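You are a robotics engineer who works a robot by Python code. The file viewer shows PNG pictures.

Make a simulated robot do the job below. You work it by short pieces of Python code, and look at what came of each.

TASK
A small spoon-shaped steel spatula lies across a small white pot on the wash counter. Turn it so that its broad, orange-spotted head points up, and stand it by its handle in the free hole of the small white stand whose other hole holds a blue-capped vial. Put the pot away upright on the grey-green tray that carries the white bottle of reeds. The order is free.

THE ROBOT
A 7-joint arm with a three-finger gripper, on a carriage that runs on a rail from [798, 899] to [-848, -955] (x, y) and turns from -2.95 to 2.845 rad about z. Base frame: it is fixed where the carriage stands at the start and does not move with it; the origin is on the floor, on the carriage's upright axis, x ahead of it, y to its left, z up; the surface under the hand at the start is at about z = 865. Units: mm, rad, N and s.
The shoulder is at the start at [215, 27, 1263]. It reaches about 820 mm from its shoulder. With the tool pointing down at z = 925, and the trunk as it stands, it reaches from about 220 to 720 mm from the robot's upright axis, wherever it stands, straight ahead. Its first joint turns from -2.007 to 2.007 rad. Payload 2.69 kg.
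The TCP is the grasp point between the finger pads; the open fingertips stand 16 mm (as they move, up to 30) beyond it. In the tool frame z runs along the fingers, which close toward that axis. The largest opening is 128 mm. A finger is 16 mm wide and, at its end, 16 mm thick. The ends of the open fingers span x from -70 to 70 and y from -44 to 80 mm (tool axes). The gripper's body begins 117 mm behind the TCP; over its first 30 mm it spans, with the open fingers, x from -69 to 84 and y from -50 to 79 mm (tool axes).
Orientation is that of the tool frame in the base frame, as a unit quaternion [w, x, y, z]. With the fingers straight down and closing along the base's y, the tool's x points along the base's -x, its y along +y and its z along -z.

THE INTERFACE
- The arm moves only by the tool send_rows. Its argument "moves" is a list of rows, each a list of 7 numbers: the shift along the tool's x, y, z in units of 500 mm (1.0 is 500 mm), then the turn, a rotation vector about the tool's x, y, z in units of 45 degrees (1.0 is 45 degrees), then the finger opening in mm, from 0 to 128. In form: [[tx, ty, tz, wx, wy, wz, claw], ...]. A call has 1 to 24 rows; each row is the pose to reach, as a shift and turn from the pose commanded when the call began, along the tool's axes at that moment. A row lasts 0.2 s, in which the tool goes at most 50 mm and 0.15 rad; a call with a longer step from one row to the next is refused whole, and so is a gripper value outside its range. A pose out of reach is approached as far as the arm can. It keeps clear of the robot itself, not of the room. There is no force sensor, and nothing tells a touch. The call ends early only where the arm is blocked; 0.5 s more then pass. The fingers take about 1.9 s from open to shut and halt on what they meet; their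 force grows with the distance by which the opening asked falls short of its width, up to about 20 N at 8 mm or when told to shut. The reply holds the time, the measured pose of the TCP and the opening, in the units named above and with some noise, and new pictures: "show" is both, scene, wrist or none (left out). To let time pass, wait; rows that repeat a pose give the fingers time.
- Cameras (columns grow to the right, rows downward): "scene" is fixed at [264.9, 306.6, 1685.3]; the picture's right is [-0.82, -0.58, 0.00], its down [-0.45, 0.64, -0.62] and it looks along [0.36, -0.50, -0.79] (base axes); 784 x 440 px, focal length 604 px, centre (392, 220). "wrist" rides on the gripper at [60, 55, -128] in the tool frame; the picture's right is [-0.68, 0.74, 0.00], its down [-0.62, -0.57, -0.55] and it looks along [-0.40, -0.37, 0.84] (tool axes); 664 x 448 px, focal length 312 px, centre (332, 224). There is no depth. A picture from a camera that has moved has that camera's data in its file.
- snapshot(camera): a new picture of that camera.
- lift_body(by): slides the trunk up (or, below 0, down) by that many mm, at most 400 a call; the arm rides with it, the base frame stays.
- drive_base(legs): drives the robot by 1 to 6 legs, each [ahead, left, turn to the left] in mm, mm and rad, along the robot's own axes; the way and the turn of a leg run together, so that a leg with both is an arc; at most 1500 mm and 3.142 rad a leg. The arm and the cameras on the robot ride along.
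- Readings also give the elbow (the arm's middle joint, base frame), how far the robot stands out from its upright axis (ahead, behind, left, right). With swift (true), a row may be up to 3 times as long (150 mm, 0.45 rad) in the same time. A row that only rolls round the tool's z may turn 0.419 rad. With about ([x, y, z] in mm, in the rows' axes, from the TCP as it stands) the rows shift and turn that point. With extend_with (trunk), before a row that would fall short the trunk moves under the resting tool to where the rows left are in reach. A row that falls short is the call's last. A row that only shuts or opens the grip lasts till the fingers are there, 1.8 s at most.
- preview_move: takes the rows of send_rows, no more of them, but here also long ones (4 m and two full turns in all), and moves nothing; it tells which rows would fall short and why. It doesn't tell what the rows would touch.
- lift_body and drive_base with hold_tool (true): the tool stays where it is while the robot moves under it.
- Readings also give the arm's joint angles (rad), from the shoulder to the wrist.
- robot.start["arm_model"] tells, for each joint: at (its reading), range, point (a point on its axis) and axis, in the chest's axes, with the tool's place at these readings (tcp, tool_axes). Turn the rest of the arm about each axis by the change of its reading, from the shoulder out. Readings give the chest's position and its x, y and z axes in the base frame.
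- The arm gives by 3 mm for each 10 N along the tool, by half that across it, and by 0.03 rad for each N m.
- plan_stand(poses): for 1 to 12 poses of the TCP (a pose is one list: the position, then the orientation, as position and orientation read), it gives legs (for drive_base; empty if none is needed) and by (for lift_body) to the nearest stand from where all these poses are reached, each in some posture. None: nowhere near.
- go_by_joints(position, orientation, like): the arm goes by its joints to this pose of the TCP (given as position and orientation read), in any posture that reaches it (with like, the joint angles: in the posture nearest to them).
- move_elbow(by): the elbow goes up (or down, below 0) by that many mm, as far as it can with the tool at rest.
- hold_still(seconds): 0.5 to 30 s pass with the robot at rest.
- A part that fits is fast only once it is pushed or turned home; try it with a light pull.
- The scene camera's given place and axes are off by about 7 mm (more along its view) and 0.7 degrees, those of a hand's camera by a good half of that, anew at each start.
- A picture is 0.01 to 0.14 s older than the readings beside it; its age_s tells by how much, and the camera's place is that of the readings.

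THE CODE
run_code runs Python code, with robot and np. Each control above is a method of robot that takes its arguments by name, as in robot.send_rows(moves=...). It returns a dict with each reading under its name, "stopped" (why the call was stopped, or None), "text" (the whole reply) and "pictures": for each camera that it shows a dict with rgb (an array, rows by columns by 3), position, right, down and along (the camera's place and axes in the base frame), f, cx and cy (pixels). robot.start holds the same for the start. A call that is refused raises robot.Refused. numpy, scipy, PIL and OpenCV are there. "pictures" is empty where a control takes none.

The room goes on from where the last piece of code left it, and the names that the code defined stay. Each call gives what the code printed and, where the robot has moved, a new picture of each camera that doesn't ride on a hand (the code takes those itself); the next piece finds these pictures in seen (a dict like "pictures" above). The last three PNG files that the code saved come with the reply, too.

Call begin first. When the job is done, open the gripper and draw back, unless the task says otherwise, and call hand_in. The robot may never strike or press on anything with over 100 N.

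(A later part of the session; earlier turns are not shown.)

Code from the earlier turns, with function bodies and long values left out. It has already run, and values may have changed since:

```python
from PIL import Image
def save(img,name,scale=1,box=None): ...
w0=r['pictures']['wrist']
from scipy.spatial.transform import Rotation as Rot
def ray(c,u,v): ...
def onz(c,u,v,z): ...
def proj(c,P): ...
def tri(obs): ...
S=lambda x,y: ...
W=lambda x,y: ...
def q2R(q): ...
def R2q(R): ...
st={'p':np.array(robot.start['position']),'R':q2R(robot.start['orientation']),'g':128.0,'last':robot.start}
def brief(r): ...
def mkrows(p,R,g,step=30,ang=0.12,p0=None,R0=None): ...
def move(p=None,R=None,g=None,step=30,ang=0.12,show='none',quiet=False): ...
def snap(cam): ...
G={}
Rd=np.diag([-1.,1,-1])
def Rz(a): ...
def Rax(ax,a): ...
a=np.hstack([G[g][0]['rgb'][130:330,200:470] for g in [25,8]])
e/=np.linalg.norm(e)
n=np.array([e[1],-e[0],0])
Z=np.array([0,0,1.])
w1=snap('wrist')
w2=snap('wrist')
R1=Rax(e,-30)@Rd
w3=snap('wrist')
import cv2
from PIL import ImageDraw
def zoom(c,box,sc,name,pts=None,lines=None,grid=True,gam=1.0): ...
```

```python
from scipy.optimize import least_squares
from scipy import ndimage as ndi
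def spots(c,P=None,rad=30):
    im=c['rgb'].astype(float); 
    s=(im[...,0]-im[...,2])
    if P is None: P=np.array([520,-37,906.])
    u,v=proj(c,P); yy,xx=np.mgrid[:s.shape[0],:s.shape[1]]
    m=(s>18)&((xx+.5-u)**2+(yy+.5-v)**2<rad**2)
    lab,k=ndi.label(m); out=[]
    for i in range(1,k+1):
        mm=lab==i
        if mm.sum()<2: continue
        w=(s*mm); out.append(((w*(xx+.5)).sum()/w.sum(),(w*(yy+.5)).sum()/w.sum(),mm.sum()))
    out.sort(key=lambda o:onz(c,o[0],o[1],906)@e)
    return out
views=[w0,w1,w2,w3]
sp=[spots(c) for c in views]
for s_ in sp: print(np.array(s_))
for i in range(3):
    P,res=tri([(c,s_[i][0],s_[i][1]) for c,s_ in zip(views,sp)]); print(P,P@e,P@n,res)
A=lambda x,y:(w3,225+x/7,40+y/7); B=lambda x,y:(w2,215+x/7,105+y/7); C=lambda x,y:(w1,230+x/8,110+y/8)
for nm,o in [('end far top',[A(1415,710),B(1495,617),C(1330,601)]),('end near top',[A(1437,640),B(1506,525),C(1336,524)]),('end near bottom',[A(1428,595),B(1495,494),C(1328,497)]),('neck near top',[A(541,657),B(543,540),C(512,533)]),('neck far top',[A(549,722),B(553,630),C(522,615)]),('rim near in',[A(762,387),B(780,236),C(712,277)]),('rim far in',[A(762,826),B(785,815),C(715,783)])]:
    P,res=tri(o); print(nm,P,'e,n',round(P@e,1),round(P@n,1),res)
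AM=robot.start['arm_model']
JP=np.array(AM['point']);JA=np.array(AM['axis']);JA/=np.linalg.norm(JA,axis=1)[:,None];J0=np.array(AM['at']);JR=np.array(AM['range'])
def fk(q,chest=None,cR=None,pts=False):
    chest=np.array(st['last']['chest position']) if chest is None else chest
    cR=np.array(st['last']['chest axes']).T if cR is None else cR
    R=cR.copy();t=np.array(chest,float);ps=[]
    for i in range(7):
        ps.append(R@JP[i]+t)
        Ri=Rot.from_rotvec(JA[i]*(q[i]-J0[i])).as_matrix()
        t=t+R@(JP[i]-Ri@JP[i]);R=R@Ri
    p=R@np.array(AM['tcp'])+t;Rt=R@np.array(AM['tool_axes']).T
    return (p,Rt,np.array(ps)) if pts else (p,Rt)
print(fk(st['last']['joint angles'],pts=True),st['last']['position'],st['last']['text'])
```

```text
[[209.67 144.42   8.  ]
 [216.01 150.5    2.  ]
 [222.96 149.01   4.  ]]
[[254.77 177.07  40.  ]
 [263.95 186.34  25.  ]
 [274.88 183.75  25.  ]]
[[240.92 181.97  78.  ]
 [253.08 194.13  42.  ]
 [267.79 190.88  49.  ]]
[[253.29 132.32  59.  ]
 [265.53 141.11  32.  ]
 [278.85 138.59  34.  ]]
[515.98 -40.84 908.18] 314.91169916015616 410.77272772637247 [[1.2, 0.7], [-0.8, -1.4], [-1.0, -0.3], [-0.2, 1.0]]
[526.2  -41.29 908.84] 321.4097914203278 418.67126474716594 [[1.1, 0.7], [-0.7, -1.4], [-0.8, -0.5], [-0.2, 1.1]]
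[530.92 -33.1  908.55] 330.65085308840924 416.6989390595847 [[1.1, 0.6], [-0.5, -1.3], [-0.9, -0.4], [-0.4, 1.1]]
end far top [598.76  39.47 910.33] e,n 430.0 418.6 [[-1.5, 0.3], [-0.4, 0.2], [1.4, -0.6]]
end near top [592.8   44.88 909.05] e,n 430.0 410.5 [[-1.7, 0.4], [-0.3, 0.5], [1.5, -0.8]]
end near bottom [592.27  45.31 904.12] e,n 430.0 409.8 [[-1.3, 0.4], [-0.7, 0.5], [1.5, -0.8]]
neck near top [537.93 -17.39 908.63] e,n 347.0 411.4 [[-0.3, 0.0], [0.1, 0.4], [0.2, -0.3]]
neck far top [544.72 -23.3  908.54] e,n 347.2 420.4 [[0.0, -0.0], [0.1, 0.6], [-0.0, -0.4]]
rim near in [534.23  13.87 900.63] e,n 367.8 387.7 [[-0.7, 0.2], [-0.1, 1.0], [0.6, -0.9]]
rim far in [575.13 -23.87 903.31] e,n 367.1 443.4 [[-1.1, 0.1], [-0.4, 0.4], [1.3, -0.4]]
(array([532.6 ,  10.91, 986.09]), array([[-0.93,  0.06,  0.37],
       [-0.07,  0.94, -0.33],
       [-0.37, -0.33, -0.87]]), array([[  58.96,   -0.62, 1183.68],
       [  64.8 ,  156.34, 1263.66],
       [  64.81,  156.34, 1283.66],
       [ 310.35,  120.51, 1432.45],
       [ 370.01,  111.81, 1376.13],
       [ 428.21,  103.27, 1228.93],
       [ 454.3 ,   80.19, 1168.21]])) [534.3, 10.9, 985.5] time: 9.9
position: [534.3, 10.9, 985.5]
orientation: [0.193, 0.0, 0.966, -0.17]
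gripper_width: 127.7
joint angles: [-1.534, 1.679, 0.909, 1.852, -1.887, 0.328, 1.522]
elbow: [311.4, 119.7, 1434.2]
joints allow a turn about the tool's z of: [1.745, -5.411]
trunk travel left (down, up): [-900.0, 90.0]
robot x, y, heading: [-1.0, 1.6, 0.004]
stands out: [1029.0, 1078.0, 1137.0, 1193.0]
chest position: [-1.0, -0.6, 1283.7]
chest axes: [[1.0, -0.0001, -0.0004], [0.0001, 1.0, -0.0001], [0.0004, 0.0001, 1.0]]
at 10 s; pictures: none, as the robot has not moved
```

```python
zoom(w3,(430,85,520,175),8,'a.png')
zoom(w3,(130,150,220,240),8,'b.png')
zoom(w3,(315,290,405,380),8,'c.png')
ims=[Image.open(x) for x in ['a.png','b.png','c.png']]
Image.fromarray(np.hstack([np.array(i) for i in ims])).save('a.png')
import os; os.remove('b.png'); os.remove('c.png')
def Rgrasp(t):
    t=np.radians(t); z=np.sin(t)*e-np.cos(t)*Z; x=np.cos(t)*e+np.sin(t)*Z
    return np.column_stack([x,np.cross(z,x),z])
def Rfinal(t,head):
    # tool z points down by t, heading 'head' deg (base azimuth); tool +x points downwards
    t=np.radians(t); h=np.array([np.cos(np.radians(head)),np.sin(np.radians(head)),0])
    z=np.cos(t)*h-np.sin(t)*Z; x=-np.sin(t)*h-np.cos(t)*Z
    return np.column_stack([x,np.cross(z,x),z])
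def iks(p,R,N=60,chest=None,cR=None,seed=0):
    rng=np.random.default_rng(seed); out=[]
    for k in range(N):
        q0=rng.uniform(JR[:,0],JR[:,1])
        def f(q):
            a,b=fk(q,chest,cR); return np.r_[(a-p)/100,Rot.from_matrix(b@R.T).as_rotvec()]
        s=least_squares(f,q0,bounds=(JR[:,0]+.03,JR[:,1]-.03),max_nfev=40) if np.all(q0>JR[:,0]+.03) and np.all(q0<JR[:,1]-.03) else None
        if s is not None and s.cost<1e-6: out.append(s.x)
    return out
import time
t0=time.time()
for nm,p,R in [('grasp20',[552,-5,915],Rgrasp(20))]+[('final%d'%h,[440,-82,935],Rfinal(20,h)) for h in (-132,-100,-70,-42,-10)]:
    sol=iks(np.array(p,float),R,12); print(nm,len(sol))
    for q in sol[:5]: print('  ',q,'elbow',fk(q,pts=True)[2][3])
print(time.time()-t0)
```

```text
grasp20 5
   [ 1.02 -1.18  1.04  1.88 -1.25 -0.26 -2.41] elbow [ 403.9   -90.22 1398.01]
   [-0.77  1.3   1.06  1.8   0.93  0.46  0.66] elbow [ 403.04  -26.46 1392.45]
   [ 1.16 -1.35  1.07  1.76 -1.63 -0.24 -2.01] elbow [ 385.98  -95.23 1389.9 ]
   [ 0.89 -1.03  1.02  1.97 -1.01 -0.29 -2.67] elbow [ 418.56  -85.95 1403.29]
   [-1.76  2.22  1.73  0.1  -2.36 -1.47 -0.98] elbow [ 278.41   29.01 1203.62]
final-132 3
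   [-0.2   0.    1.64  1.08 -1.21  1.91  2.28] elbow [ 491.22   88.06 1229.19]
   [ 0.29 -0.66  1.72  0.84 -2.82 -2.18  0.51] elbow [ 469.22   56.16 1206.12]
   [-0.27  0.09  1.64  1.08 -1.23  1.9   2.27] elbow [ 490.05   91.11 1228.82]
final-100 3
   [ 0.59 -1.32  1.61  1.19 -1.19  1.81  2.37] elbow [ 402.7   102.83 1238.61]
   [ 0.14 -0.78  1.53  1.56  2.83 -1.5   0.39] elbow [ 446.55  148.12 1261.45]
   [-0.43  0.05  1.51  1.71  2.49 -1.4   0.47] elbow [ 470.33  171.02 1265.98]
final-70 3
   [-0.36 -0.3   1.59  2.16 -1.9   1.31 -2.85] elbow [ 432.9   229.11 1242.09]
   [-0.34 -0.33  1.59  2.15 -1.88  1.3  -2.86] elbow [ 431.36  229.79 1242.47]
   [-0.72  0.38  1.59  2.15 -2.23  1.53 -2.96] elbow [ 446.5   199.56 1243.18]
final-42 5
   [-0.08 -1.16  1.82  2.36 -2.04  1.25 -2.35] elbow [ 304.83  266.29 1180.1 ]
   [-0.02 -1.24  1.79  2.35 -1.99  1.21 -2.37] elbow [ 297.73  263.14 1186.28]
   [ 0.47 -1.77  1.61  2.18 -1.75  1.19 -2.78] elbow [ 274.66  203.46 1237.47]
   [ 0.58 -1.86  1.58  2.14  2.08 -1.22  0.95] elbow [ 272.78  188.2  1245.1 ]
   [-1.3   1.68  1.64  2.23  1.31 -2.46  1.21] elbow [ 365.16   46.38 1227.64]
final-10 6
   [ 0.65 -2.27  1.91  2.4  -2.24  1.46 -2.32] elbow [ 170.31  163.55 1155.48]
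   [ 0.59 -2.32  1.93  2.4  -2.18  1.35 -2.22] elbow [ 148.28  164.89 1149.42]
   [ 0.7  -2.24  1.89  2.39 -2.29  1.55 -2.4 ] elbow [ 187.4   159.96 1161.33]
   [-0.24  2.21  1.84  2.37 -0.94 -1.44 -0.74] elbow [ 107.76 -209.66 1172.79]
   [ 0.88 -2.2   1.81  2.36  1.77 -1.76  1.58] elbow [ 226.9   139.7  1180.79]
11.511532068252563
at 10 s; pictures: none, as the robot has not moved
```

View /workdir/runs/start0/a.png

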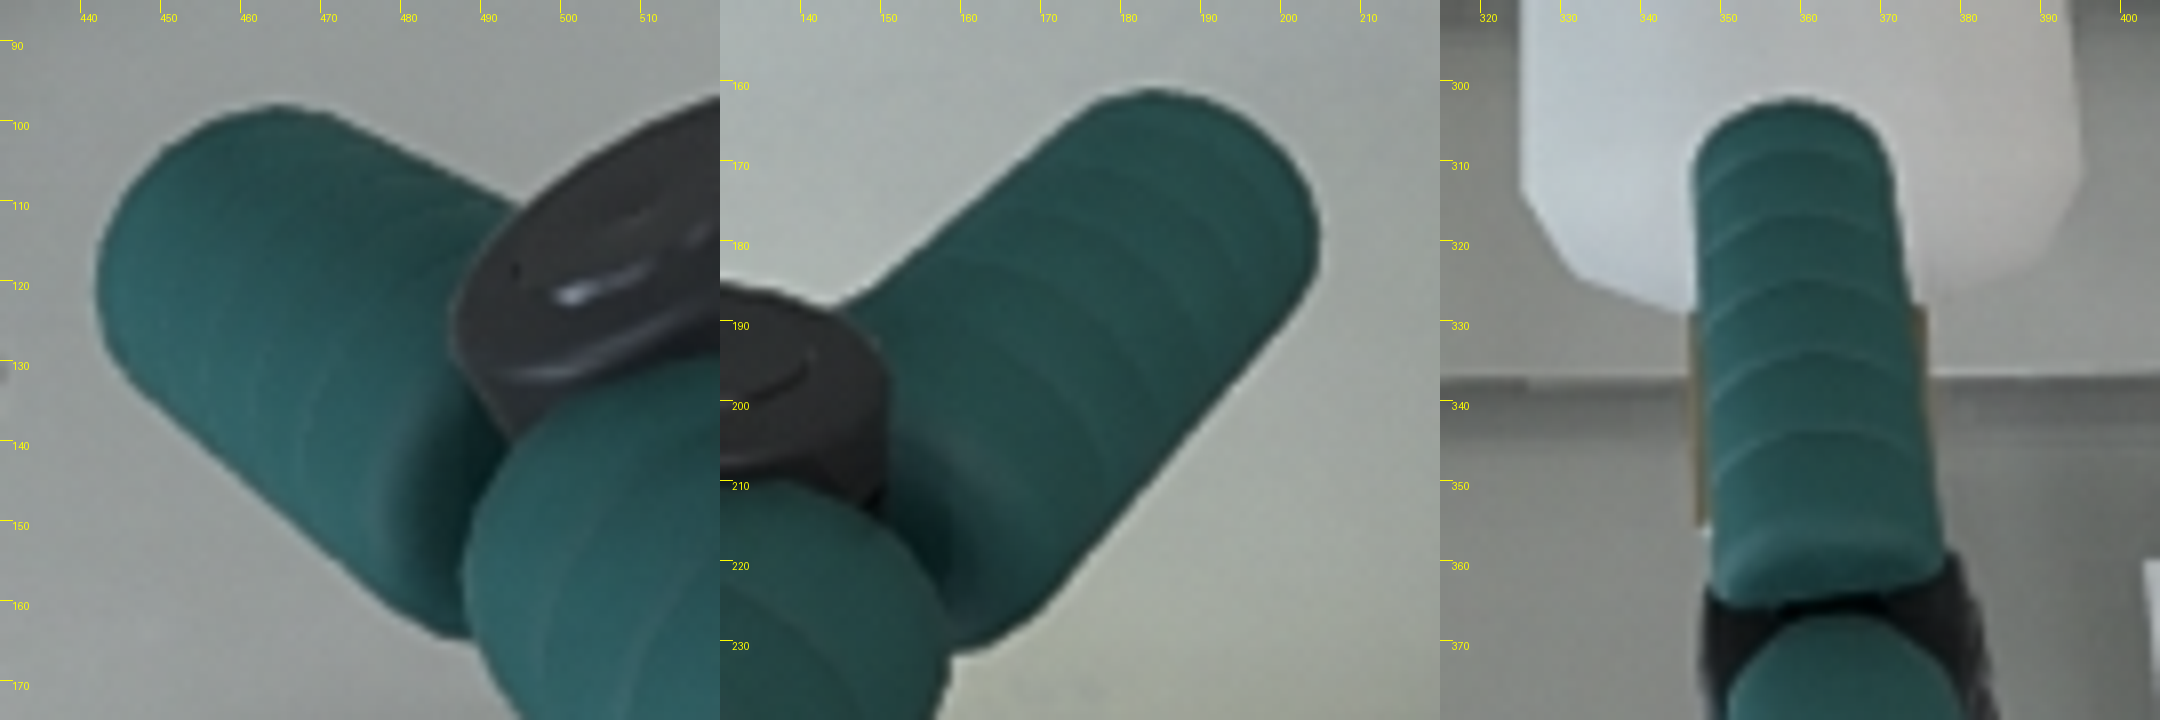

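```python
def prev(p,R,g=None):
    rows=mkrows(p,R,st['g'] if g is None else g,45,0.14)
    if len(rows)>24: rows=mkrows(p,R,st['g'],1e5,100)
    r=robot.preview_move(moves=rows); print('PREVIEW',r['text']); return r
prev([540,20,1020],Rd)
r=move(p=[540,20,1020],R=Rd,step=25,ang=0.08)
prev([450,-60,985],Rd)
r=move(p=[450,-60,985],step=25)
w4=snap('wrist'); save(w4['rgb'],'w4.png',2)
zoom(w4,(200,70,420,230),7,'a.png')
```

```text
PREVIEW every row is in reach
t 11.9 pos [540.5, 23.5, 1019.8] err [ 0.5  3.5 -0.2] rot err deg [ 0.   -0.11 -0.34] g 127.7 stopped None 
  J [-0.003, -0.066, 0.618, 2.093, -0.127, 0.499, -0.054] elbow [410.8, 12.2, 1496.9]
PREVIEW every row is in reach
t 13.7 pos [451.0, -57.0, 985.3] err [1.  3.  0.3] rot err deg [ 0.   -0.11 -0.34] g 127.7 stopped None 
  J [0.162, -0.026, 0.616, 2.491, 0.03, 0.037, -0.183] elbow [407.2, -53.1, 1498.0]
at 14 s; pictures: scene, w4.png, a.png
```

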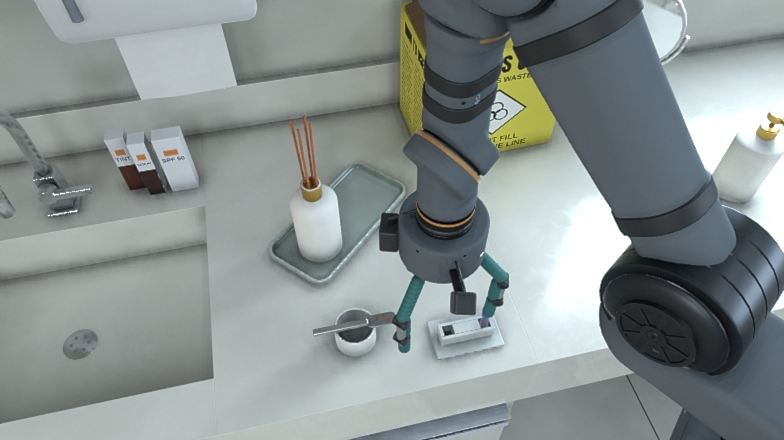

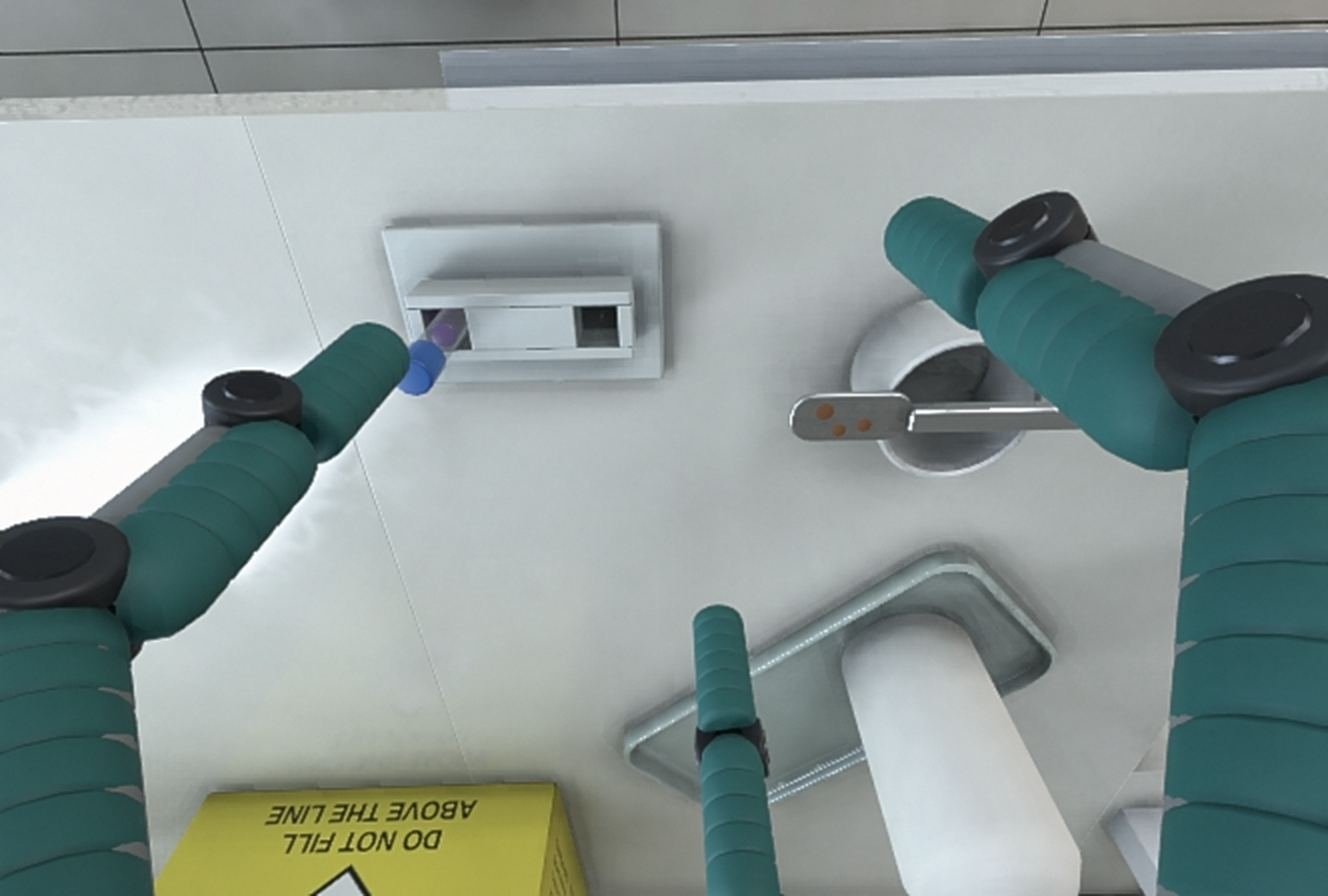

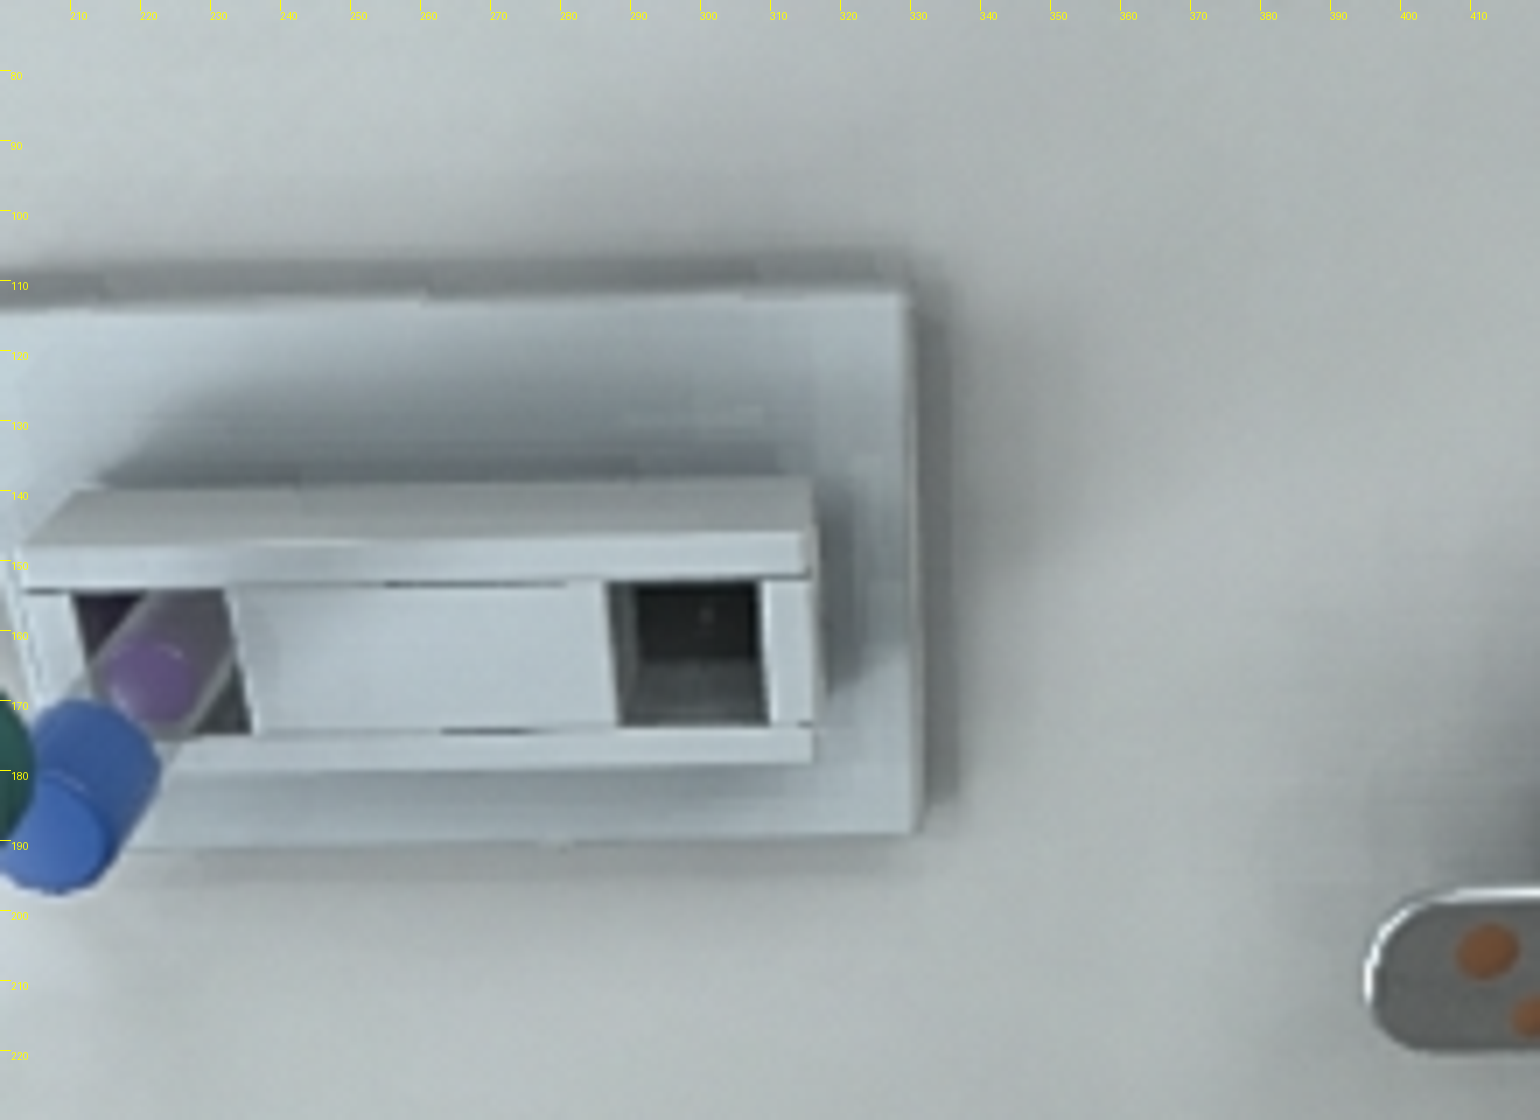

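```python
def EN(a,b,z): return a*e+b*n+z*Z
def en(P): P=np.asarray(P); return np.array([P@e,P@n,P@Z])
for c in views+[w4]: pass
V={'w0':w0,'w1':w1,'w2':w2,'w3':w3,'w4':w4}
r=move(p=EN(335,395,1000),step=25)
for k,a in enumerate([-45,-90,-132]):
    R=Rz(a)@Rd; prev(EN(335,395,1000),R)
    r=move(p=EN(335,395,1000),R=R,ang=0.14)
    V['y%d'%k]=snap('wrist')
save(np.hstack([V['y%d'%k]['rgb'] for k in range(3)]),'a.png')
print(r['text'])
```

```text
t 15.0 pos [517.6, -14.5, 1000.8] err [-0.1   0.85  0.8 ] rot err deg [ 0.    0.   -0.34] g 127.7 stopped None 
  J [0.061, -0.047, 0.635, 2.206, -0.086, 0.347, -0.099] elbow [416.7, -11.7, 1494.5]
PREVIEW every row is in reach
t 16.8 pos [518.0, -12.5, 999.5] err [ 0.3   2.85 -0.5 ] rot err deg [0.26 0.02 0.08] g 127.7 stopped None 
  J [-0.049, 0.126, 0.641, 2.203, -0.068, 0.346, 0.602] elbow [415.4, -7.4, 1490.1]
PREVIEW every row is in reach
t 18.4 pos [518.1, -13.4, 1001.0] err [0.4  1.95 1.  ] rot err deg [0.08 0.08 0.  ] g 127.7 stopped None 
  J [-0.171, 0.305, 0.646, 2.182, -0.086, 0.367, 1.339] elbow [415.3, 0.4, 1492.2]
PREVIEW every row is in reach
t 20.0 pos [518.4, -13.3, 1000.7] err [0.7  2.05 0.7 ] rot err deg [ 0.51 -0.02 -0.2 ] g 127.7 stopped None 
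  J [-0.278, 0.468, 0.656, 2.15, -0.073, 0.387, 1.995] elbow [410.5, 2.0, 1489.0]
time: 20.0
position: [518.4, -13.3, 1000.7]
orientation: [-0.004, 0.914, 0.405, 0.002]
gripper_width: 127.7
joint angles: [-0.278, 0.468, 0.656, 2.15, -0.073, 0.387, 1.995]
elbow: [410.5, 2.0, 1489.0]
joints allow a turn about the tool's z of: [1.047, -5.411]
trunk travel left (down, up): [-900.0, 90.0]
robot x, y, heading: [-1.0, 1.6, 0.004]
stands out: [1029.0, 1078.0, 1137.0, 1193.0]
chest position: [-1.4, -0.6, 1283.7]
chest axes: [[1.0, 0.0, 0.0], [0.0, 1.0, -0.0001], [0.0, 0.0001, 1.0]]
at 20 s; pictures: scene, a.png
```

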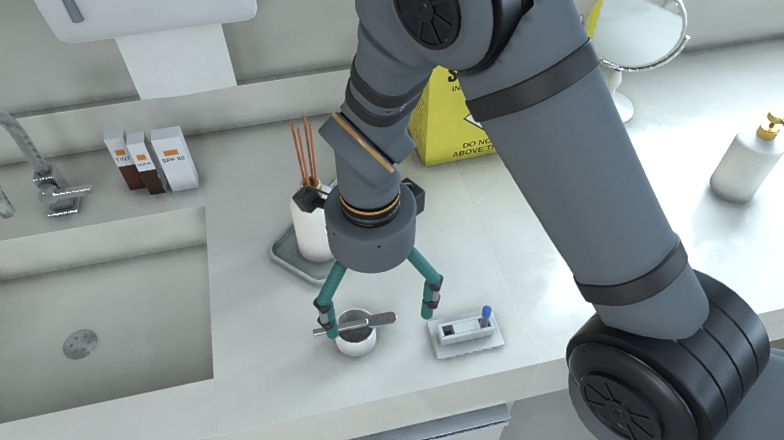

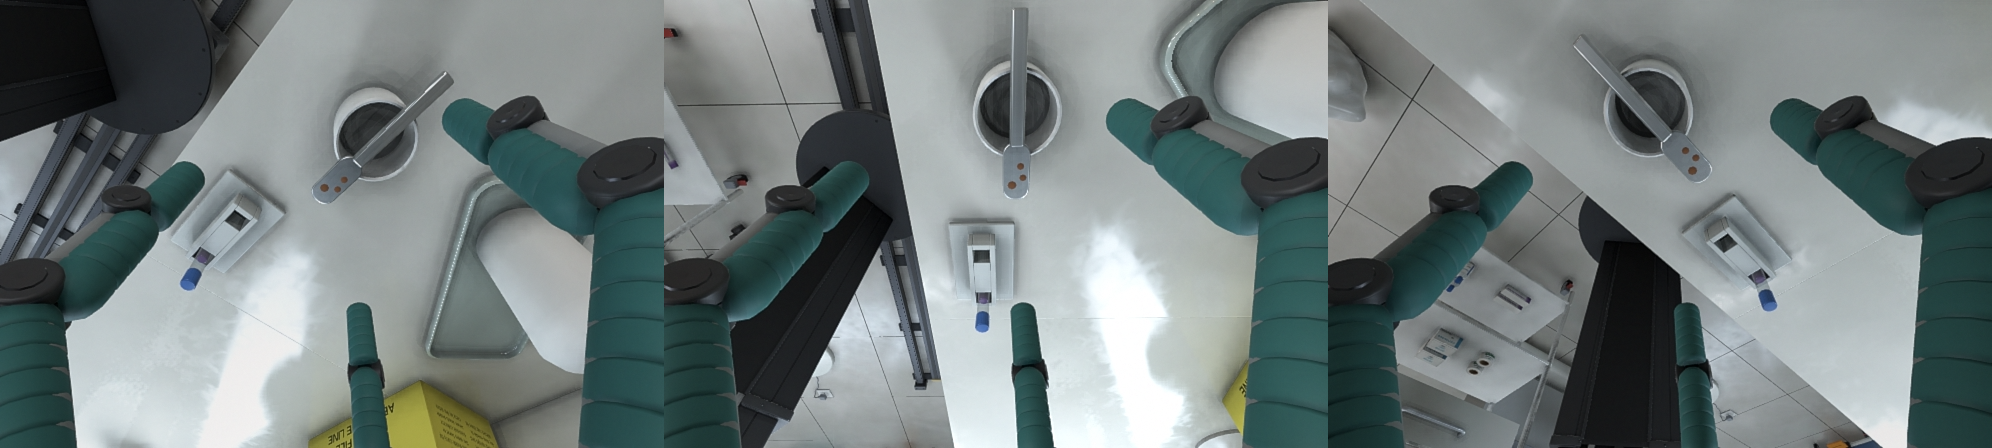

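```python
def tile(cs,P,half,sc,name,pts=None,lines=None,cols=3):
    ims=[];org=[]
    for c in cs:
        u,v=proj(c,P); box=(int(u)-half,int(v)-half,int(u)+half,int(v)+half)
        zoom(c,box,sc,'/tmp/t.bmp',pts,lines,grid=False); ims.append(np.array(Image.open('/tmp/t.bmp'))); org.append(box[:2])
    while len(ims)%cols: ims.append(ims[0]*0)
    Image.fromarray(np.vstack([np.hstack(ims[i:i+cols]) for i in range(0,len(ims),cols)])).save(name)
    def pick(x,y):
        w=2*half*sc; i=int(x//w)+cols*int(y//w); return (cs[i],org[i][0]+(x%w)/sc,org[i][1]+(y%w)/sc)
    return pick
pk=tile([V[k] for k in ['w1','w3','w4','y0','y1','y2']],np.array([441,-80,893.]),30,8,'a.png')
pk2=tile([V[k] for k in ['w1','w2','w3','y0','y1','y2']],EN(428,414,908),20,12,'b.png')
```

```text
at 20 s; pictures: a.png, b.png
```

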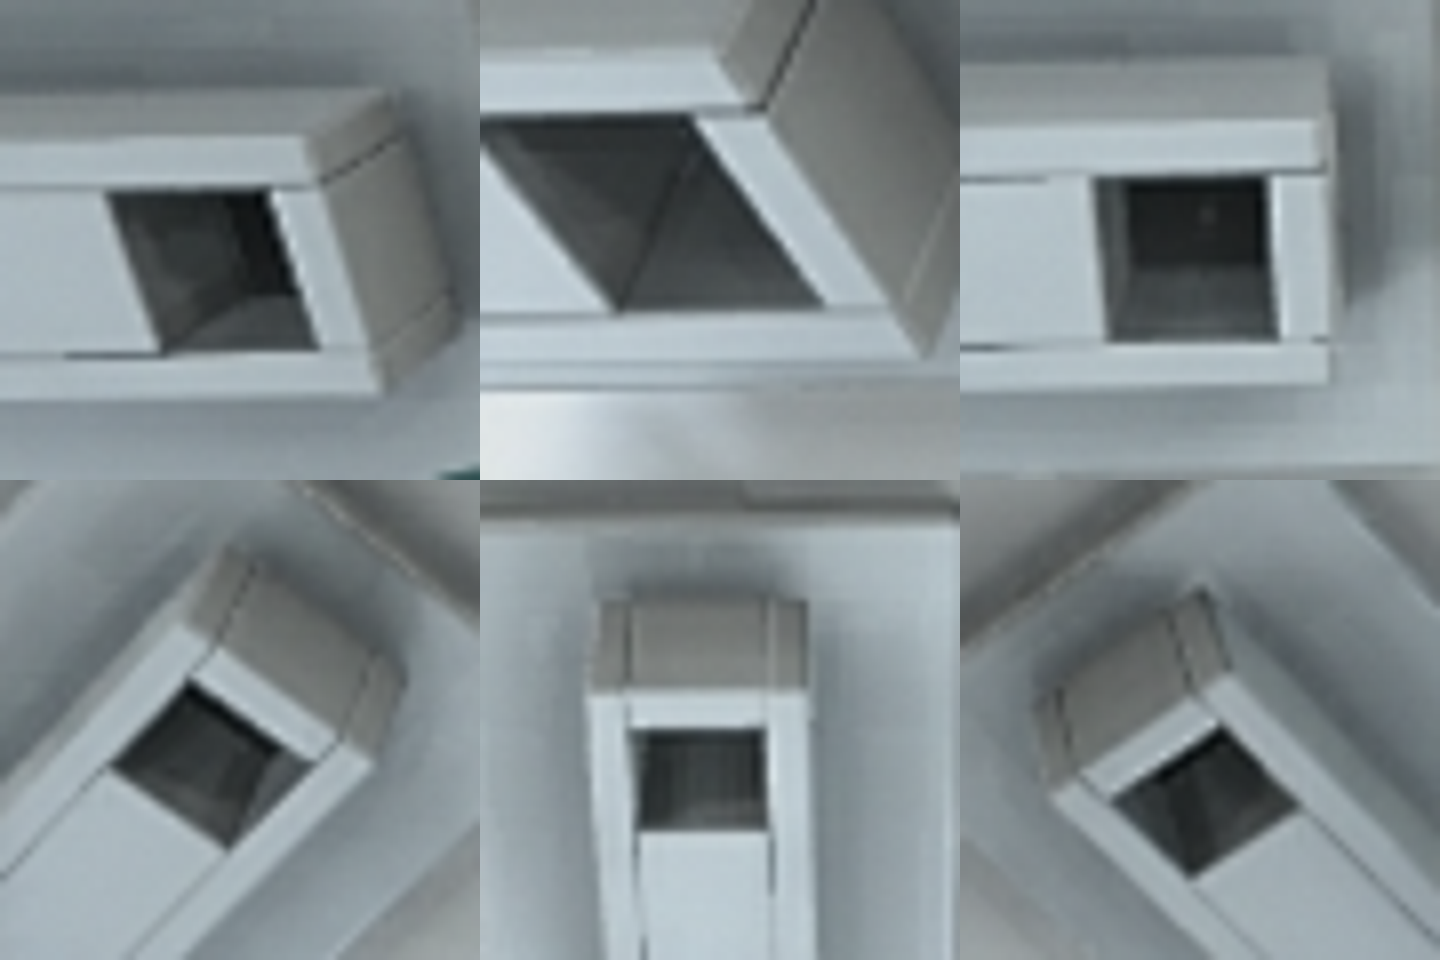

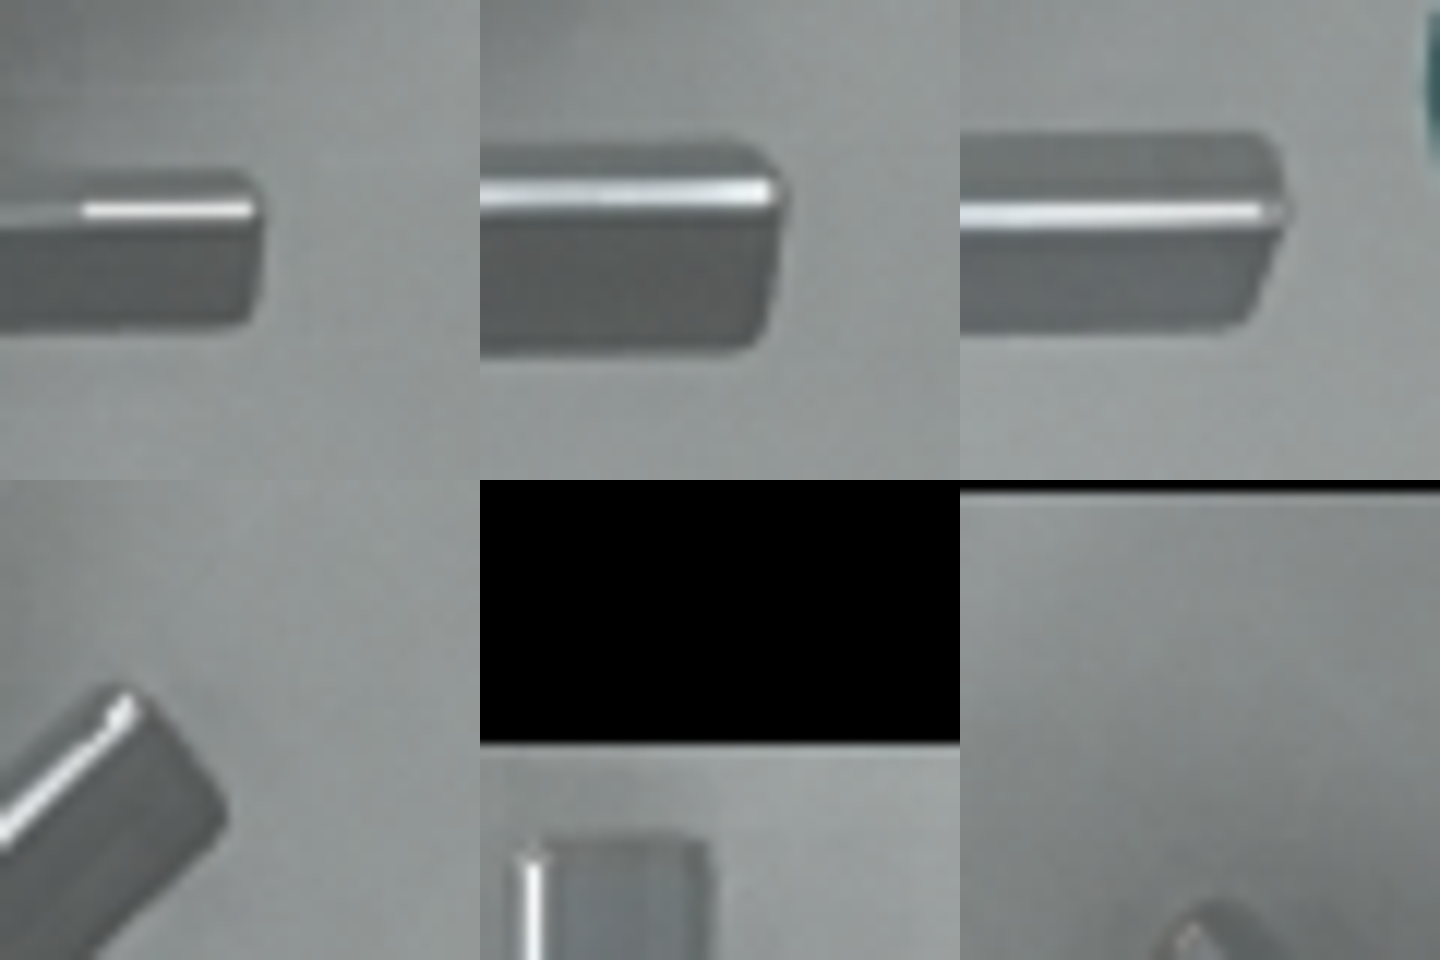

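```python
OBS={}
def add(nm,o): OBS.setdefault(nm,[]).append(o)
for nm,l in {'h1':[(105,191),(1090,179),(110,767),(637,831),(1193,880)],'h2':[(270,189),(692,114),(1268,176),(190,678),(630,729),(1111,801)],'h3':[(320,350),(828,307),(1281,341),(313,763),(767,729),(1221,724)],'h4':[(162,353),(617,313),(1108,343),(228,851),(768,830),(1301,804)]}.items():
    for x,y in l: add(nm,pk(x,y))
for k,c in V.items():
    s_=spots(c,np.array([524,-38,908.]),45); print(k,len(s_))
    if len(s_)==3:
        for i in range(3): add('s%d'%i,(c,s_[i][0],s_[i][1]))
def corr(c,x):
    M=np.column_stack([c['right'],c['down'],c['along']]); 
    U,_,Vt=np.linalg.svd(M); M=U@Vt
    M2=M@Rot.from_rotvec(x[3:6]).as_matrix()
    d=dict(c); d['position']=np.array(c['position'])+M@x[:3]; d['right'],d['down'],d['along']=M2.T
    if len(x)>6: d['f']=c['f']*(1+x[6])
    return d
def BA(OBS,usef=False,per=True):
    names=list(OBS); P0=np.array([tri(OBS[k])[0] for k in names])
    cams=[]
    for k in names:
        for o in OBS[k]:
            if not any(o[0] is c for c in cams): cams.append(o[0])
    idx={id(c):i for i,c in enumerate(cams)}; nc=len(cams)
    def f(x,raw=False):
        xc=x[:7]*[1,1,1,1e-3,1e-3,1e-3,1e-3*usef]; P=x[7:7+3*len(names)].reshape(-1,3); D=x[7+3*len(names):].reshape(nc,6)
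        cc=[corr(c,xc+np.r_[D[i,:3],D[i,3:]*1e-3,0]*per) for i,c in enumerate(cams)]
        res=[proj(cc[idx[id(c)]],P[j])-[u,v] for j,k in enumerate(names) for c,u,v in OBS[k]]
        if raw: return np.array(res)
        return np.r_[np.ravel(res)/0.3,x[:3]/4,x[3:6]/7,x[6]/10,(D/[.3,.3,.3,1,1,1]).ravel()]
    s=least_squares(f,np.r_[np.zeros(7),P0.ravel(),np.zeros(6*nc)])
    cov=np.linalg.inv(s.jac.T@s.jac); sd=np.sqrt(np.diag(cov))
    print('cam',s.x[:7],'sd',sd[:7],'rms',np.sqrt((f(s.x,True)**2).mean()),'cost',s.cost)
    P=s.x[7:7+3*len(names)].reshape(-1,3)
    for k,p,d in zip(names,P,sd[7:].reshape(-1,3)): print(k,p,'en',en(p),'sd',d)
    print(s.x[7+3*len(names):].reshape(nc,6))
    return s.x[:7]*[1,1,1,1e-3,1e-3,1e-3,1e-3*usef],dict(zip(names,P))
XC,PT=BA(OBS)
_=BA(OBS,True)
```

```text
w0 3
w1 3
w2 3
w3 3
w4 3
y0 3
y1 3
y2 3
cam [-2.02 -6.98  6.13  5.62  4.44 -2.92  0.  ] sd [ 0.47  0.71  0.87  1.89  1.95  2.21 10.  ] rms 0.1388472546560127 cost 20.84037999541207
h1 [426.12 -80.57 886.88] en [225.25 370.58 886.88] sd [0.43 0.45 0.99]
h2 [436.62 -68.61 887.11] en [241.16 370.38 887.11] sd [0.39 0.4  0.94]
h3 [448.51 -78.93 887.33] en [241.45 386.12 887.33] sd [0.37 0.41 0.95]
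h4 [438.04 -90.81 887.28] en [225.63 386.29 887.28] sd [0.4  0.46 0.96]
s0 [512.24 -35.74 905.1 ] en [316.19 404.58 905.1 ] sd [0.24 0.25 0.92]
s1 [522.22 -36.54 905.13] en [322.28 412.53 905.13] sd [0.25 0.25 0.92]
s2 [526.71 -28.5  905.  ] en [331.25 410.49 905.  ] sd [0.24 0.24 0.92]
[[ 0.   -0.42 -0.25  1.36 -0.45  0.45]
 [-0.    0.09  0.14 -0.24 -0.12  0.61]
 [ 0.23 -0.01 -0.25 -0.07  0.13  0.05]
 [ 0.14  0.35  0.2  -0.67  0.62 -0.05]
 [-0.25 -0.19  0.03  0.67 -0.44 -0.4 ]
 [-0.13  0.03  0.1  -0.09  0.06 -0.46]
 [ 0.07  0.23  0.09 -1.1   0.44 -0.3 ]
 [-0.06 -0.11 -0.03  0.24 -0.14  0.04]]
cam [-1.98 -7.11  5.71  5.59  4.14 -2.56  2.41] sd [0.48 0.76 1.25 1.89 2.05 2.34 5.17] rms 0.1405501744749974 cost 20.730398906099847
h1 [426.08 -80.53 886.66] en [225.26 370.52 886.66] sd [0.44 0.46 1.1 ]
h2 [436.57 -68.58 886.88] en [241.16 370.33 886.88] sd [0.4  0.41 1.06]
h3 [448.47 -78.9  887.12] en [241.45 386.07 887.12] sd [0.38 0.42 1.05]
h4 [438.   -90.77 887.07] en [225.63 386.23 887.07] sd [0.41 0.47 1.06]
s0 [512.22 -35.73 904.9 ] en [316.19 404.57 904.9 ] sd [0.25 0.25 1.02]
s1 [522.21 -36.54 904.93] en [322.27 412.52 904.93] sd [0.25 0.25 1.02]
s2 [526.7 -28.5 904.8] en [331.25 410.49 904.8 ] sd [0.24 0.24 1.02]
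[[ 0.01 -0.41 -0.25  1.34 -0.43  0.47]
 [ 0.    0.07  0.13 -0.2  -0.1   0.63]
 [ 0.23 -0.01 -0.26 -0.07  0.1   0.08]
 [ 0.13  0.36  0.2  -0.69  0.6  -0.04]
 [-0.25 -0.18  0.03  0.64 -0.41 -0.44]
 [-0.14 -0.    0.12 -0.04  0.09 -0.47]
 [ 0.05  0.22  0.08 -1.06  0.33 -0.31]
 [-0.04 -0.09 -0.02  0.2  -0.09  0.03]]
at 20 s; pictures: none, as the robot has not moved
```

```python
K=lambda c:corr(c,XC)
# camera in the tool frame
r=robot.snapshot(camera='wrist'); 
Ms=[];ps=[]
Rt=q2R(st['last']['orientation']); c=V['y2']
print(Rt.T@(c['position']-st['last']['position']),Rt.T@c['right'],Rt.T@c['down'],Rt.T@c['along'])
R0=q2R([0,-0.0003,1,-0.0005]); 
# nominal: looks at TCP axis
cp=np.array([60,55,-128.]); 
Mt=Rt.T@np.column_stack([c['right'],c['down'],c['along']]); cpt=Rt.T@(c['position']-st['last']['position'])
rr=np.array([-55,60,0.]);rr/=np.linalg.norm(rr); al=np.r_[-np.array([60,55])/np.hypot(60,55)*0.5478,0.8366]; dn=np.cross(al,rr)
print(Mt.T,rr,dn,al)
CT0={'position':cp,'right':rr,'down':dn,'along':al,'f':312.5,'cx':332.,'cy':224.}
CT=K(CT0); print(CT)
def toolpose(c):
    M=np.column_stack([c['right'],c['down'],c['along']]); U,_,Vt=np.linalg.svd(M); M=U@Vt
    R=M@np.column_stack([rr,dn,al]).T; return c['position']-R@cp,R
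print(toolpose(V['y2']),st['last']['position'],Rt)
from scipy.spatial import ConvexHull
def fpts(k,r,zt,rho=8,fil=1.5,tilt=0,L=30):
    ang=np.radians([90,-30,210][k]); u=np.array([np.cos(ang),np.sin(ang),0]); v=np.array([-u[1],u[0],0])
    ax=np.cos(tilt)*Z+np.sin(tilt)*u; u2=np.cos(tilt)*u-np.sin(tilt)*Z
    th=np.linspace(0,2*np.pi,60,endpoint=False); out=[]
    for rad,d in [(rho,L)]+[(rho-fil+fil*np.cos(a),fil-fil*np.sin(a)) for a in np.linspace(0,np.pi/2,5)]:
        out.append(r*u+zt*Z-d*ax+rad*(np.outer(np.cos(th),u2)+np.outer(np.sin(th),v)))
    return np.vstack(out)
def sdist(uv,pts):
    H=ConvexHull(uv); return (pts@H.equations[:,:2].T+H.equations[:,2]).max(1)
from skimage import measure
```

```text
[  59.35   54.52 -127.21] [-0.68  0.74 -0.  ] [-0.62 -0.57 -0.55] [-0.4  -0.37  0.84]
[[-0.68  0.74 -0.  ]
 [-0.62 -0.57 -0.55]
 [-0.4  -0.37  0.84]] [-0.68  0.74  0.  ] [-0.62 -0.57 -0.55] [-0.4  -0.37  0.84]
{'position': array([  63.2 ,   55.19, -119.05]), 'right': array([-0.67,  0.74, -0.  ]), 'down': array([-0.62, -0.57, -0.54]), 'along': array([-0.4 , -0.36,  0.84]), 'f': np.float64(312.5), 'cx': 332.0, 'cy': 224.0}
(array([517.58, -13.59, 999.93]), array([[ 0.67,  0.74,  0.  ],
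       [ 0.74, -0.67,  0.01],
       [ 0.01, -0.01, -1.  ]])) [518.4, -13.3, 1000.7] [[ 0.67  0.74  0.  ]
 [ 0.74 -0.67  0.01]
 [ 0.01 -0.01 -1.  ]]
Traceback (most recent call last):
  File "code13", line 30, in <module>
    from skimage import measure
ModuleNotFoundError: No module named 'skimage'
at 20 s; pictures: none, as the robot has not moved
```

```python
for i in range(3):
    r=robot.send_rows(moves=[[0,0,0,0,0,0,128]],show='wrist'); c=r['pictures']['wrist']; Rt=q2R(r['orientation'])
    p_,R_=toolpose(c)
    print(r['position'],r['orientation'],c['position'],R_.T@(c['position']-r['position']),np.degrees(Rot.from_matrix(R_@Rt.T).as_rotvec()))
st['last']=r
def edgepts(c,k,r,zt,band=7):
    im=c['rgb'].astype(np.float32); g=(im[...,1]+im[...,2])/2-im[...,0]; lum=im.mean(2)
    up=4; L=cv2.resize(im[...,0],None,fx=up,fy=up,interpolation=cv2.INTER_CUBIC)
    uv=proj(CT,fpts(k,r,zt)); tip=proj(CT,fpts(k,r,zt,L=14))
    cen=tip.mean(0).astype(int); ins=np.median(im[cen[1]-3:cen[1]+3,cen[0]-3:cen[0]+3,0])
    return L,ins,tip
def fitfinger(c,k,r0,zt0,free='rz',fil=1.5,rho=8,CTx=None):
    CTx=CT if CTx is None else CTx
    im=c['rgb'].astype(float)[...,0]
    x=np.array([r0,zt0,0.])
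    def model(x):
        P=fpts(k,x[0],x[1],rho,fil); ang=np.radians([90,-30,210][k]); return proj(CTx,P+x[2]*np.array([-np.sin(ang),np.cos(ang),0]))
    for it in range(3):
        uv=model(x); H=ConvexHull(uv); poly=uv[H.vertices]; tipc=uv[-60:].mean(0); pts=[]
        pl=np.vstack([poly,poly[:1]]); s=np.r_[0,np.cumsum(np.linalg.norm(np.diff(pl,axis=0),axis=1))]
        ss=np.arange(0,s[-1],1.0); Q=np.column_stack([np.interp(ss,s,pl[:,0]),np.interp(ss,s,pl[:,1])])
        T=np.roll(Q,-1,0)-np.roll(Q,1,0); N=np.column_stack([T[:,1],-T[:,0]]); N/=np.linalg.norm(N,axis=1)[:,None]
        for q,nn in zip(Q,N):
            if np.linalg.norm(q-tipc)>27: continue
            tt=np.arange(-(7 if it==0 else 3),(7 if it==0 else 3)+.01,.25); pr=ndi.map_coordinates(im,[q[1]+tt*nn[1]-.5,q[0]+tt*nn[0]-.5],order=1)
            lo,hi=pr[:3].mean(),pr[-3:].mean()
            if lo<75 and hi-lo>50:
                j=np.argmax(pr>(lo+hi)/2); t_=np.interp((lo+hi)/2,pr[j-1:j+1],tt[j-1:j+1]); pts.append(q+t_*nn)
        pts=np.array(pts)
        if len(pts)<10: return None
        s_=least_squares(lambda x:sdist(model(x),pts),x,loss='soft_l1',f_scale=.3); x=s_.x
    return x,np.sqrt(np.mean(s_.fun**2)),pts
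for nm,c,g in [('128',w0,128),('128',w3,128),('60',G[60][0],60),('25',G[25][0],25),('8',G[8][0],8)]:
    for k in range(3):
        best=None
        for zt in (16,22,28):
            o=fitfinger(c,k,g/2+8,zt)
            if o is not None and (best is None or len(o[2])/(.2+o[1])>len(best[2])/(.2+best[1])): best=o
        print(nm,k,None if best is None else (best[0],round(best[1],2),len(best[2])))
```

```text
[518.4, -13.3, 1000.7] [-0.003, 0.913, 0.407, 0.002] [ 599.1   -5.8 1126.9] [  60.41   54.14 -126.15] [ 0.12  0.09 -0.05]
[518.4, -13.2, 1000.7] [-0.003, 0.913, 0.408, 0.003] [ 599.    -5.5 1126.9] [  60.35   54.07 -126.16] [ 0.06  0.2  -0.04]
[518.4, -13.2, 1000.7] [-0.003, 0.913, 0.408, 0.003] [ 599.    -5.5 1126.9] [  60.33   54.11 -126.15] [ 0.06  0.19 -0.02]
128 0 (array([72.99, 16.3 , -1.32]), np.float64(0.16), 58)
128 1 (array([73.83, 20.14, -1.08]), np.float64(0.19), 85)
128 2 (array([74.76, 20.26, -0.25]), np.float64(0.1), 78)
128 0 (array([73.03, 18.62, -0.52]), np.float64(0.2), 87)
128 1 (array([73.54, 20.26, -1.03]), np.float64(0.19), 85)
128 2 (array([73.87, 19.73, -0.3 ]), np.float64(0.39), 78)
60 0 (array([38.42, 36.06,  1.11]), np.float64(0.22), 70)
60 1 (array([39.01, 33.68, -0.73]), np.float64(0.31), 86)
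60 2 (array([39.83, 34.03, -0.09]), np.float64(0.09), 80)
25 0 (array([20.36, 34.68,  0.79]), np.float64(0.25), 73)
25 1 (array([20.95, 33.61, -0.73]), np.float64(0.27), 79)
25 2 (array([22.26, 34.6 ,  0.2 ]), np.float64(0.1), 32)
8 0 (array([12.06, 31.8 ,  0.43]), np.float64(0.42), 76)
8 1 (array([12.26, 32.49, -1.01]), np.float64(0.21), 70)
8 2 None
at 21 s; pictures: scene
```

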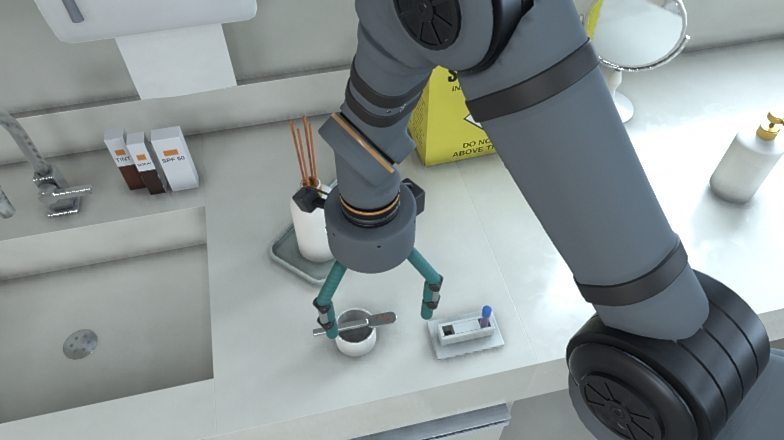

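```python
FD=[]
for c,g,zt in [(w0,127.9,20),(w3,127.7,20),(V['y2'],127.7,20),(G[60][0],60.1,34),(G[25][0],24.8,34),(G[8][0],7.9,32)]:
    for k in range(3):
        o=fitfinger(c,k,g/2+9,zt)
        if o is not None and o[1]<.5: FD.append((g,k,o[2]))
gs=[128,60,25,8]
def ff(x,raw=False):
    C=corr(CT0,np.r_[x[:3],x[3:6]*1e-3]); zt={128:16,60:x[8],25:x[9],8:x[10]}
    res=[sdist(proj(C,fpts(k,g/2+8+x[11]*(g<100),zt[round(g)],x[6],x[7],x[12])),p) for g,k,p in FD]
    if raw: return res
    return np.r_[np.concatenate(res)/.6,(x[3:6]-XC[3:6]*1e3)/2,x[11]/.5,x[12]/.01]
s=least_squares(ff,np.r_[XC[:3],XC[3:6]*1e3,8,1.5,30,30,28,0,0],loss='soft_l1'); print(s.x,[round(float(np.sqrt((a**2).mean())),2) for a in ff(s.x,True)])
print(np.sqrt(np.diag(np.linalg.inv(s.jac.T@s.jac))))
XF=np.r_[s.x[:3],s.x[3:6]*1e-3]; print(corr(CT0,XF)['position'],CT['position'])
# spatula and rim
def re(o): return [(K(c),u,v) for c,u,v in o]
for nm,o in [('end far top',[A(1415,710),B(1495,617),C(1330,601),pk2(232,820),pk2(712,838)]),('end near top',[A(1437,640),B(1506,525),C(1336,524),pk2(135,692),pk2(530,838)]),('end near bottom',[A(1428,595),B(1495,494),C(1328,497)]),('neck near top',[A(541,657),B(543,540),C(512,533)]),('neck far top',[A(549,722),B(553,630),C(522,615)]),('rim near in',[A(762,387),B(780,236),C(712,277)]),('rim far in',[A(762,826),B(785,815),C(715,783)])]:
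    P,res=tri(re(o)); print(nm,en(P),res)
```

```text
[-1.04 -4.77  5.25  6.18 -1.25  0.6   7.86  3.01 29.58 29.33 27.67  0.04
 -0.02] [0.32, 0.27, 0.16, 0.18, 0.13, 0.39, 0.13, 0.13, 0.17, 0.16, 0.14, 0.16, 0.17, 0.09, 0.12, 0.37, 0.15]
[0.27 0.31 0.29 1.07 1.63 0.54 0.01 0.45 0.11 0.11 0.13 0.02 0.  ]
[  61.53   54.99 -120.99] [  63.2    55.19 -119.05]
end far top [426.32 411.07 907.85] [[-0.1, 0.1], [-0.5, -0.1], [0.1, -0.6], [1.8, -0.5], [-0.2, 1.4]]
end near top [426.2  402.83 907.31] [[-0.0, 0.1], [-0.2, -0.1], [0.2, -1.1], [1.9, -0.1], [0.1, 1.8]]
end near bottom [426.45 402.94 901.83] [[0.3, 0.1], [-0.7, 0.5], [0.3, -0.5]]
neck near top [346.94 404.29 906.95] [[-0.2, 0.0], [0.2, 0.3], [0.0, -0.2]]
neck far top [347.09 413.05 906.58] [[0.1, -0.0], [0.2, 0.5], [-0.2, -0.4]]
rim near in [366.66 381.24 900.07] [[-0.1, 0.1], [-0.0, 0.6], [0.1, -0.5]]
rim far in [366.24 435.46 900.78] [[-0.8, 0.1], [-0.3, 0.5], [0.9, -0.4]]
at 21 s; pictures: none, as the robot has not moved
```

```python
def circ(c,r,N=64):
    th=np.linspace(0,2*np.pi,N+1); return c+r*(np.outer(np.cos(th),e)+np.outer(np.sin(th),n))
def boxlines(c,R,h):
    L=[]
    for i in range(3):
        j,k=(i+1)%3,(i+2)%3
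        for a in(-1,1):
            for b in(-1,1):
                o=c+a*h[j]*R[:,j]+b*h[k]*R[:,k]; L.append([o-h[i]*R[:,i],o+h[i]*R[:,i]])
    return L
pc=EN(366.3,408.3,900.5)
hA=EN(347,408.6,904); hB=EN(426.5,407,904.3); hd=(hB-hA)/np.linalg.norm(hB-hA); hy=np.cross(Z,hd);hy/=np.linalg.norm(hy)
RH=np.column_stack([hd,hy,np.cross(hd,hy)])
L=[circ(pc,27.1),circ(pc,29.3)]+boxlines((hA+hB)/2,RH,[39.8,4.5,3])
_=tile([K(V[k]) for k in ['w2','w3','y0','y1','y2','w1']],EN(380,408,903),80,4,'a.png',lines=L)
```

```text
at 21 s; pictures: a.png
```

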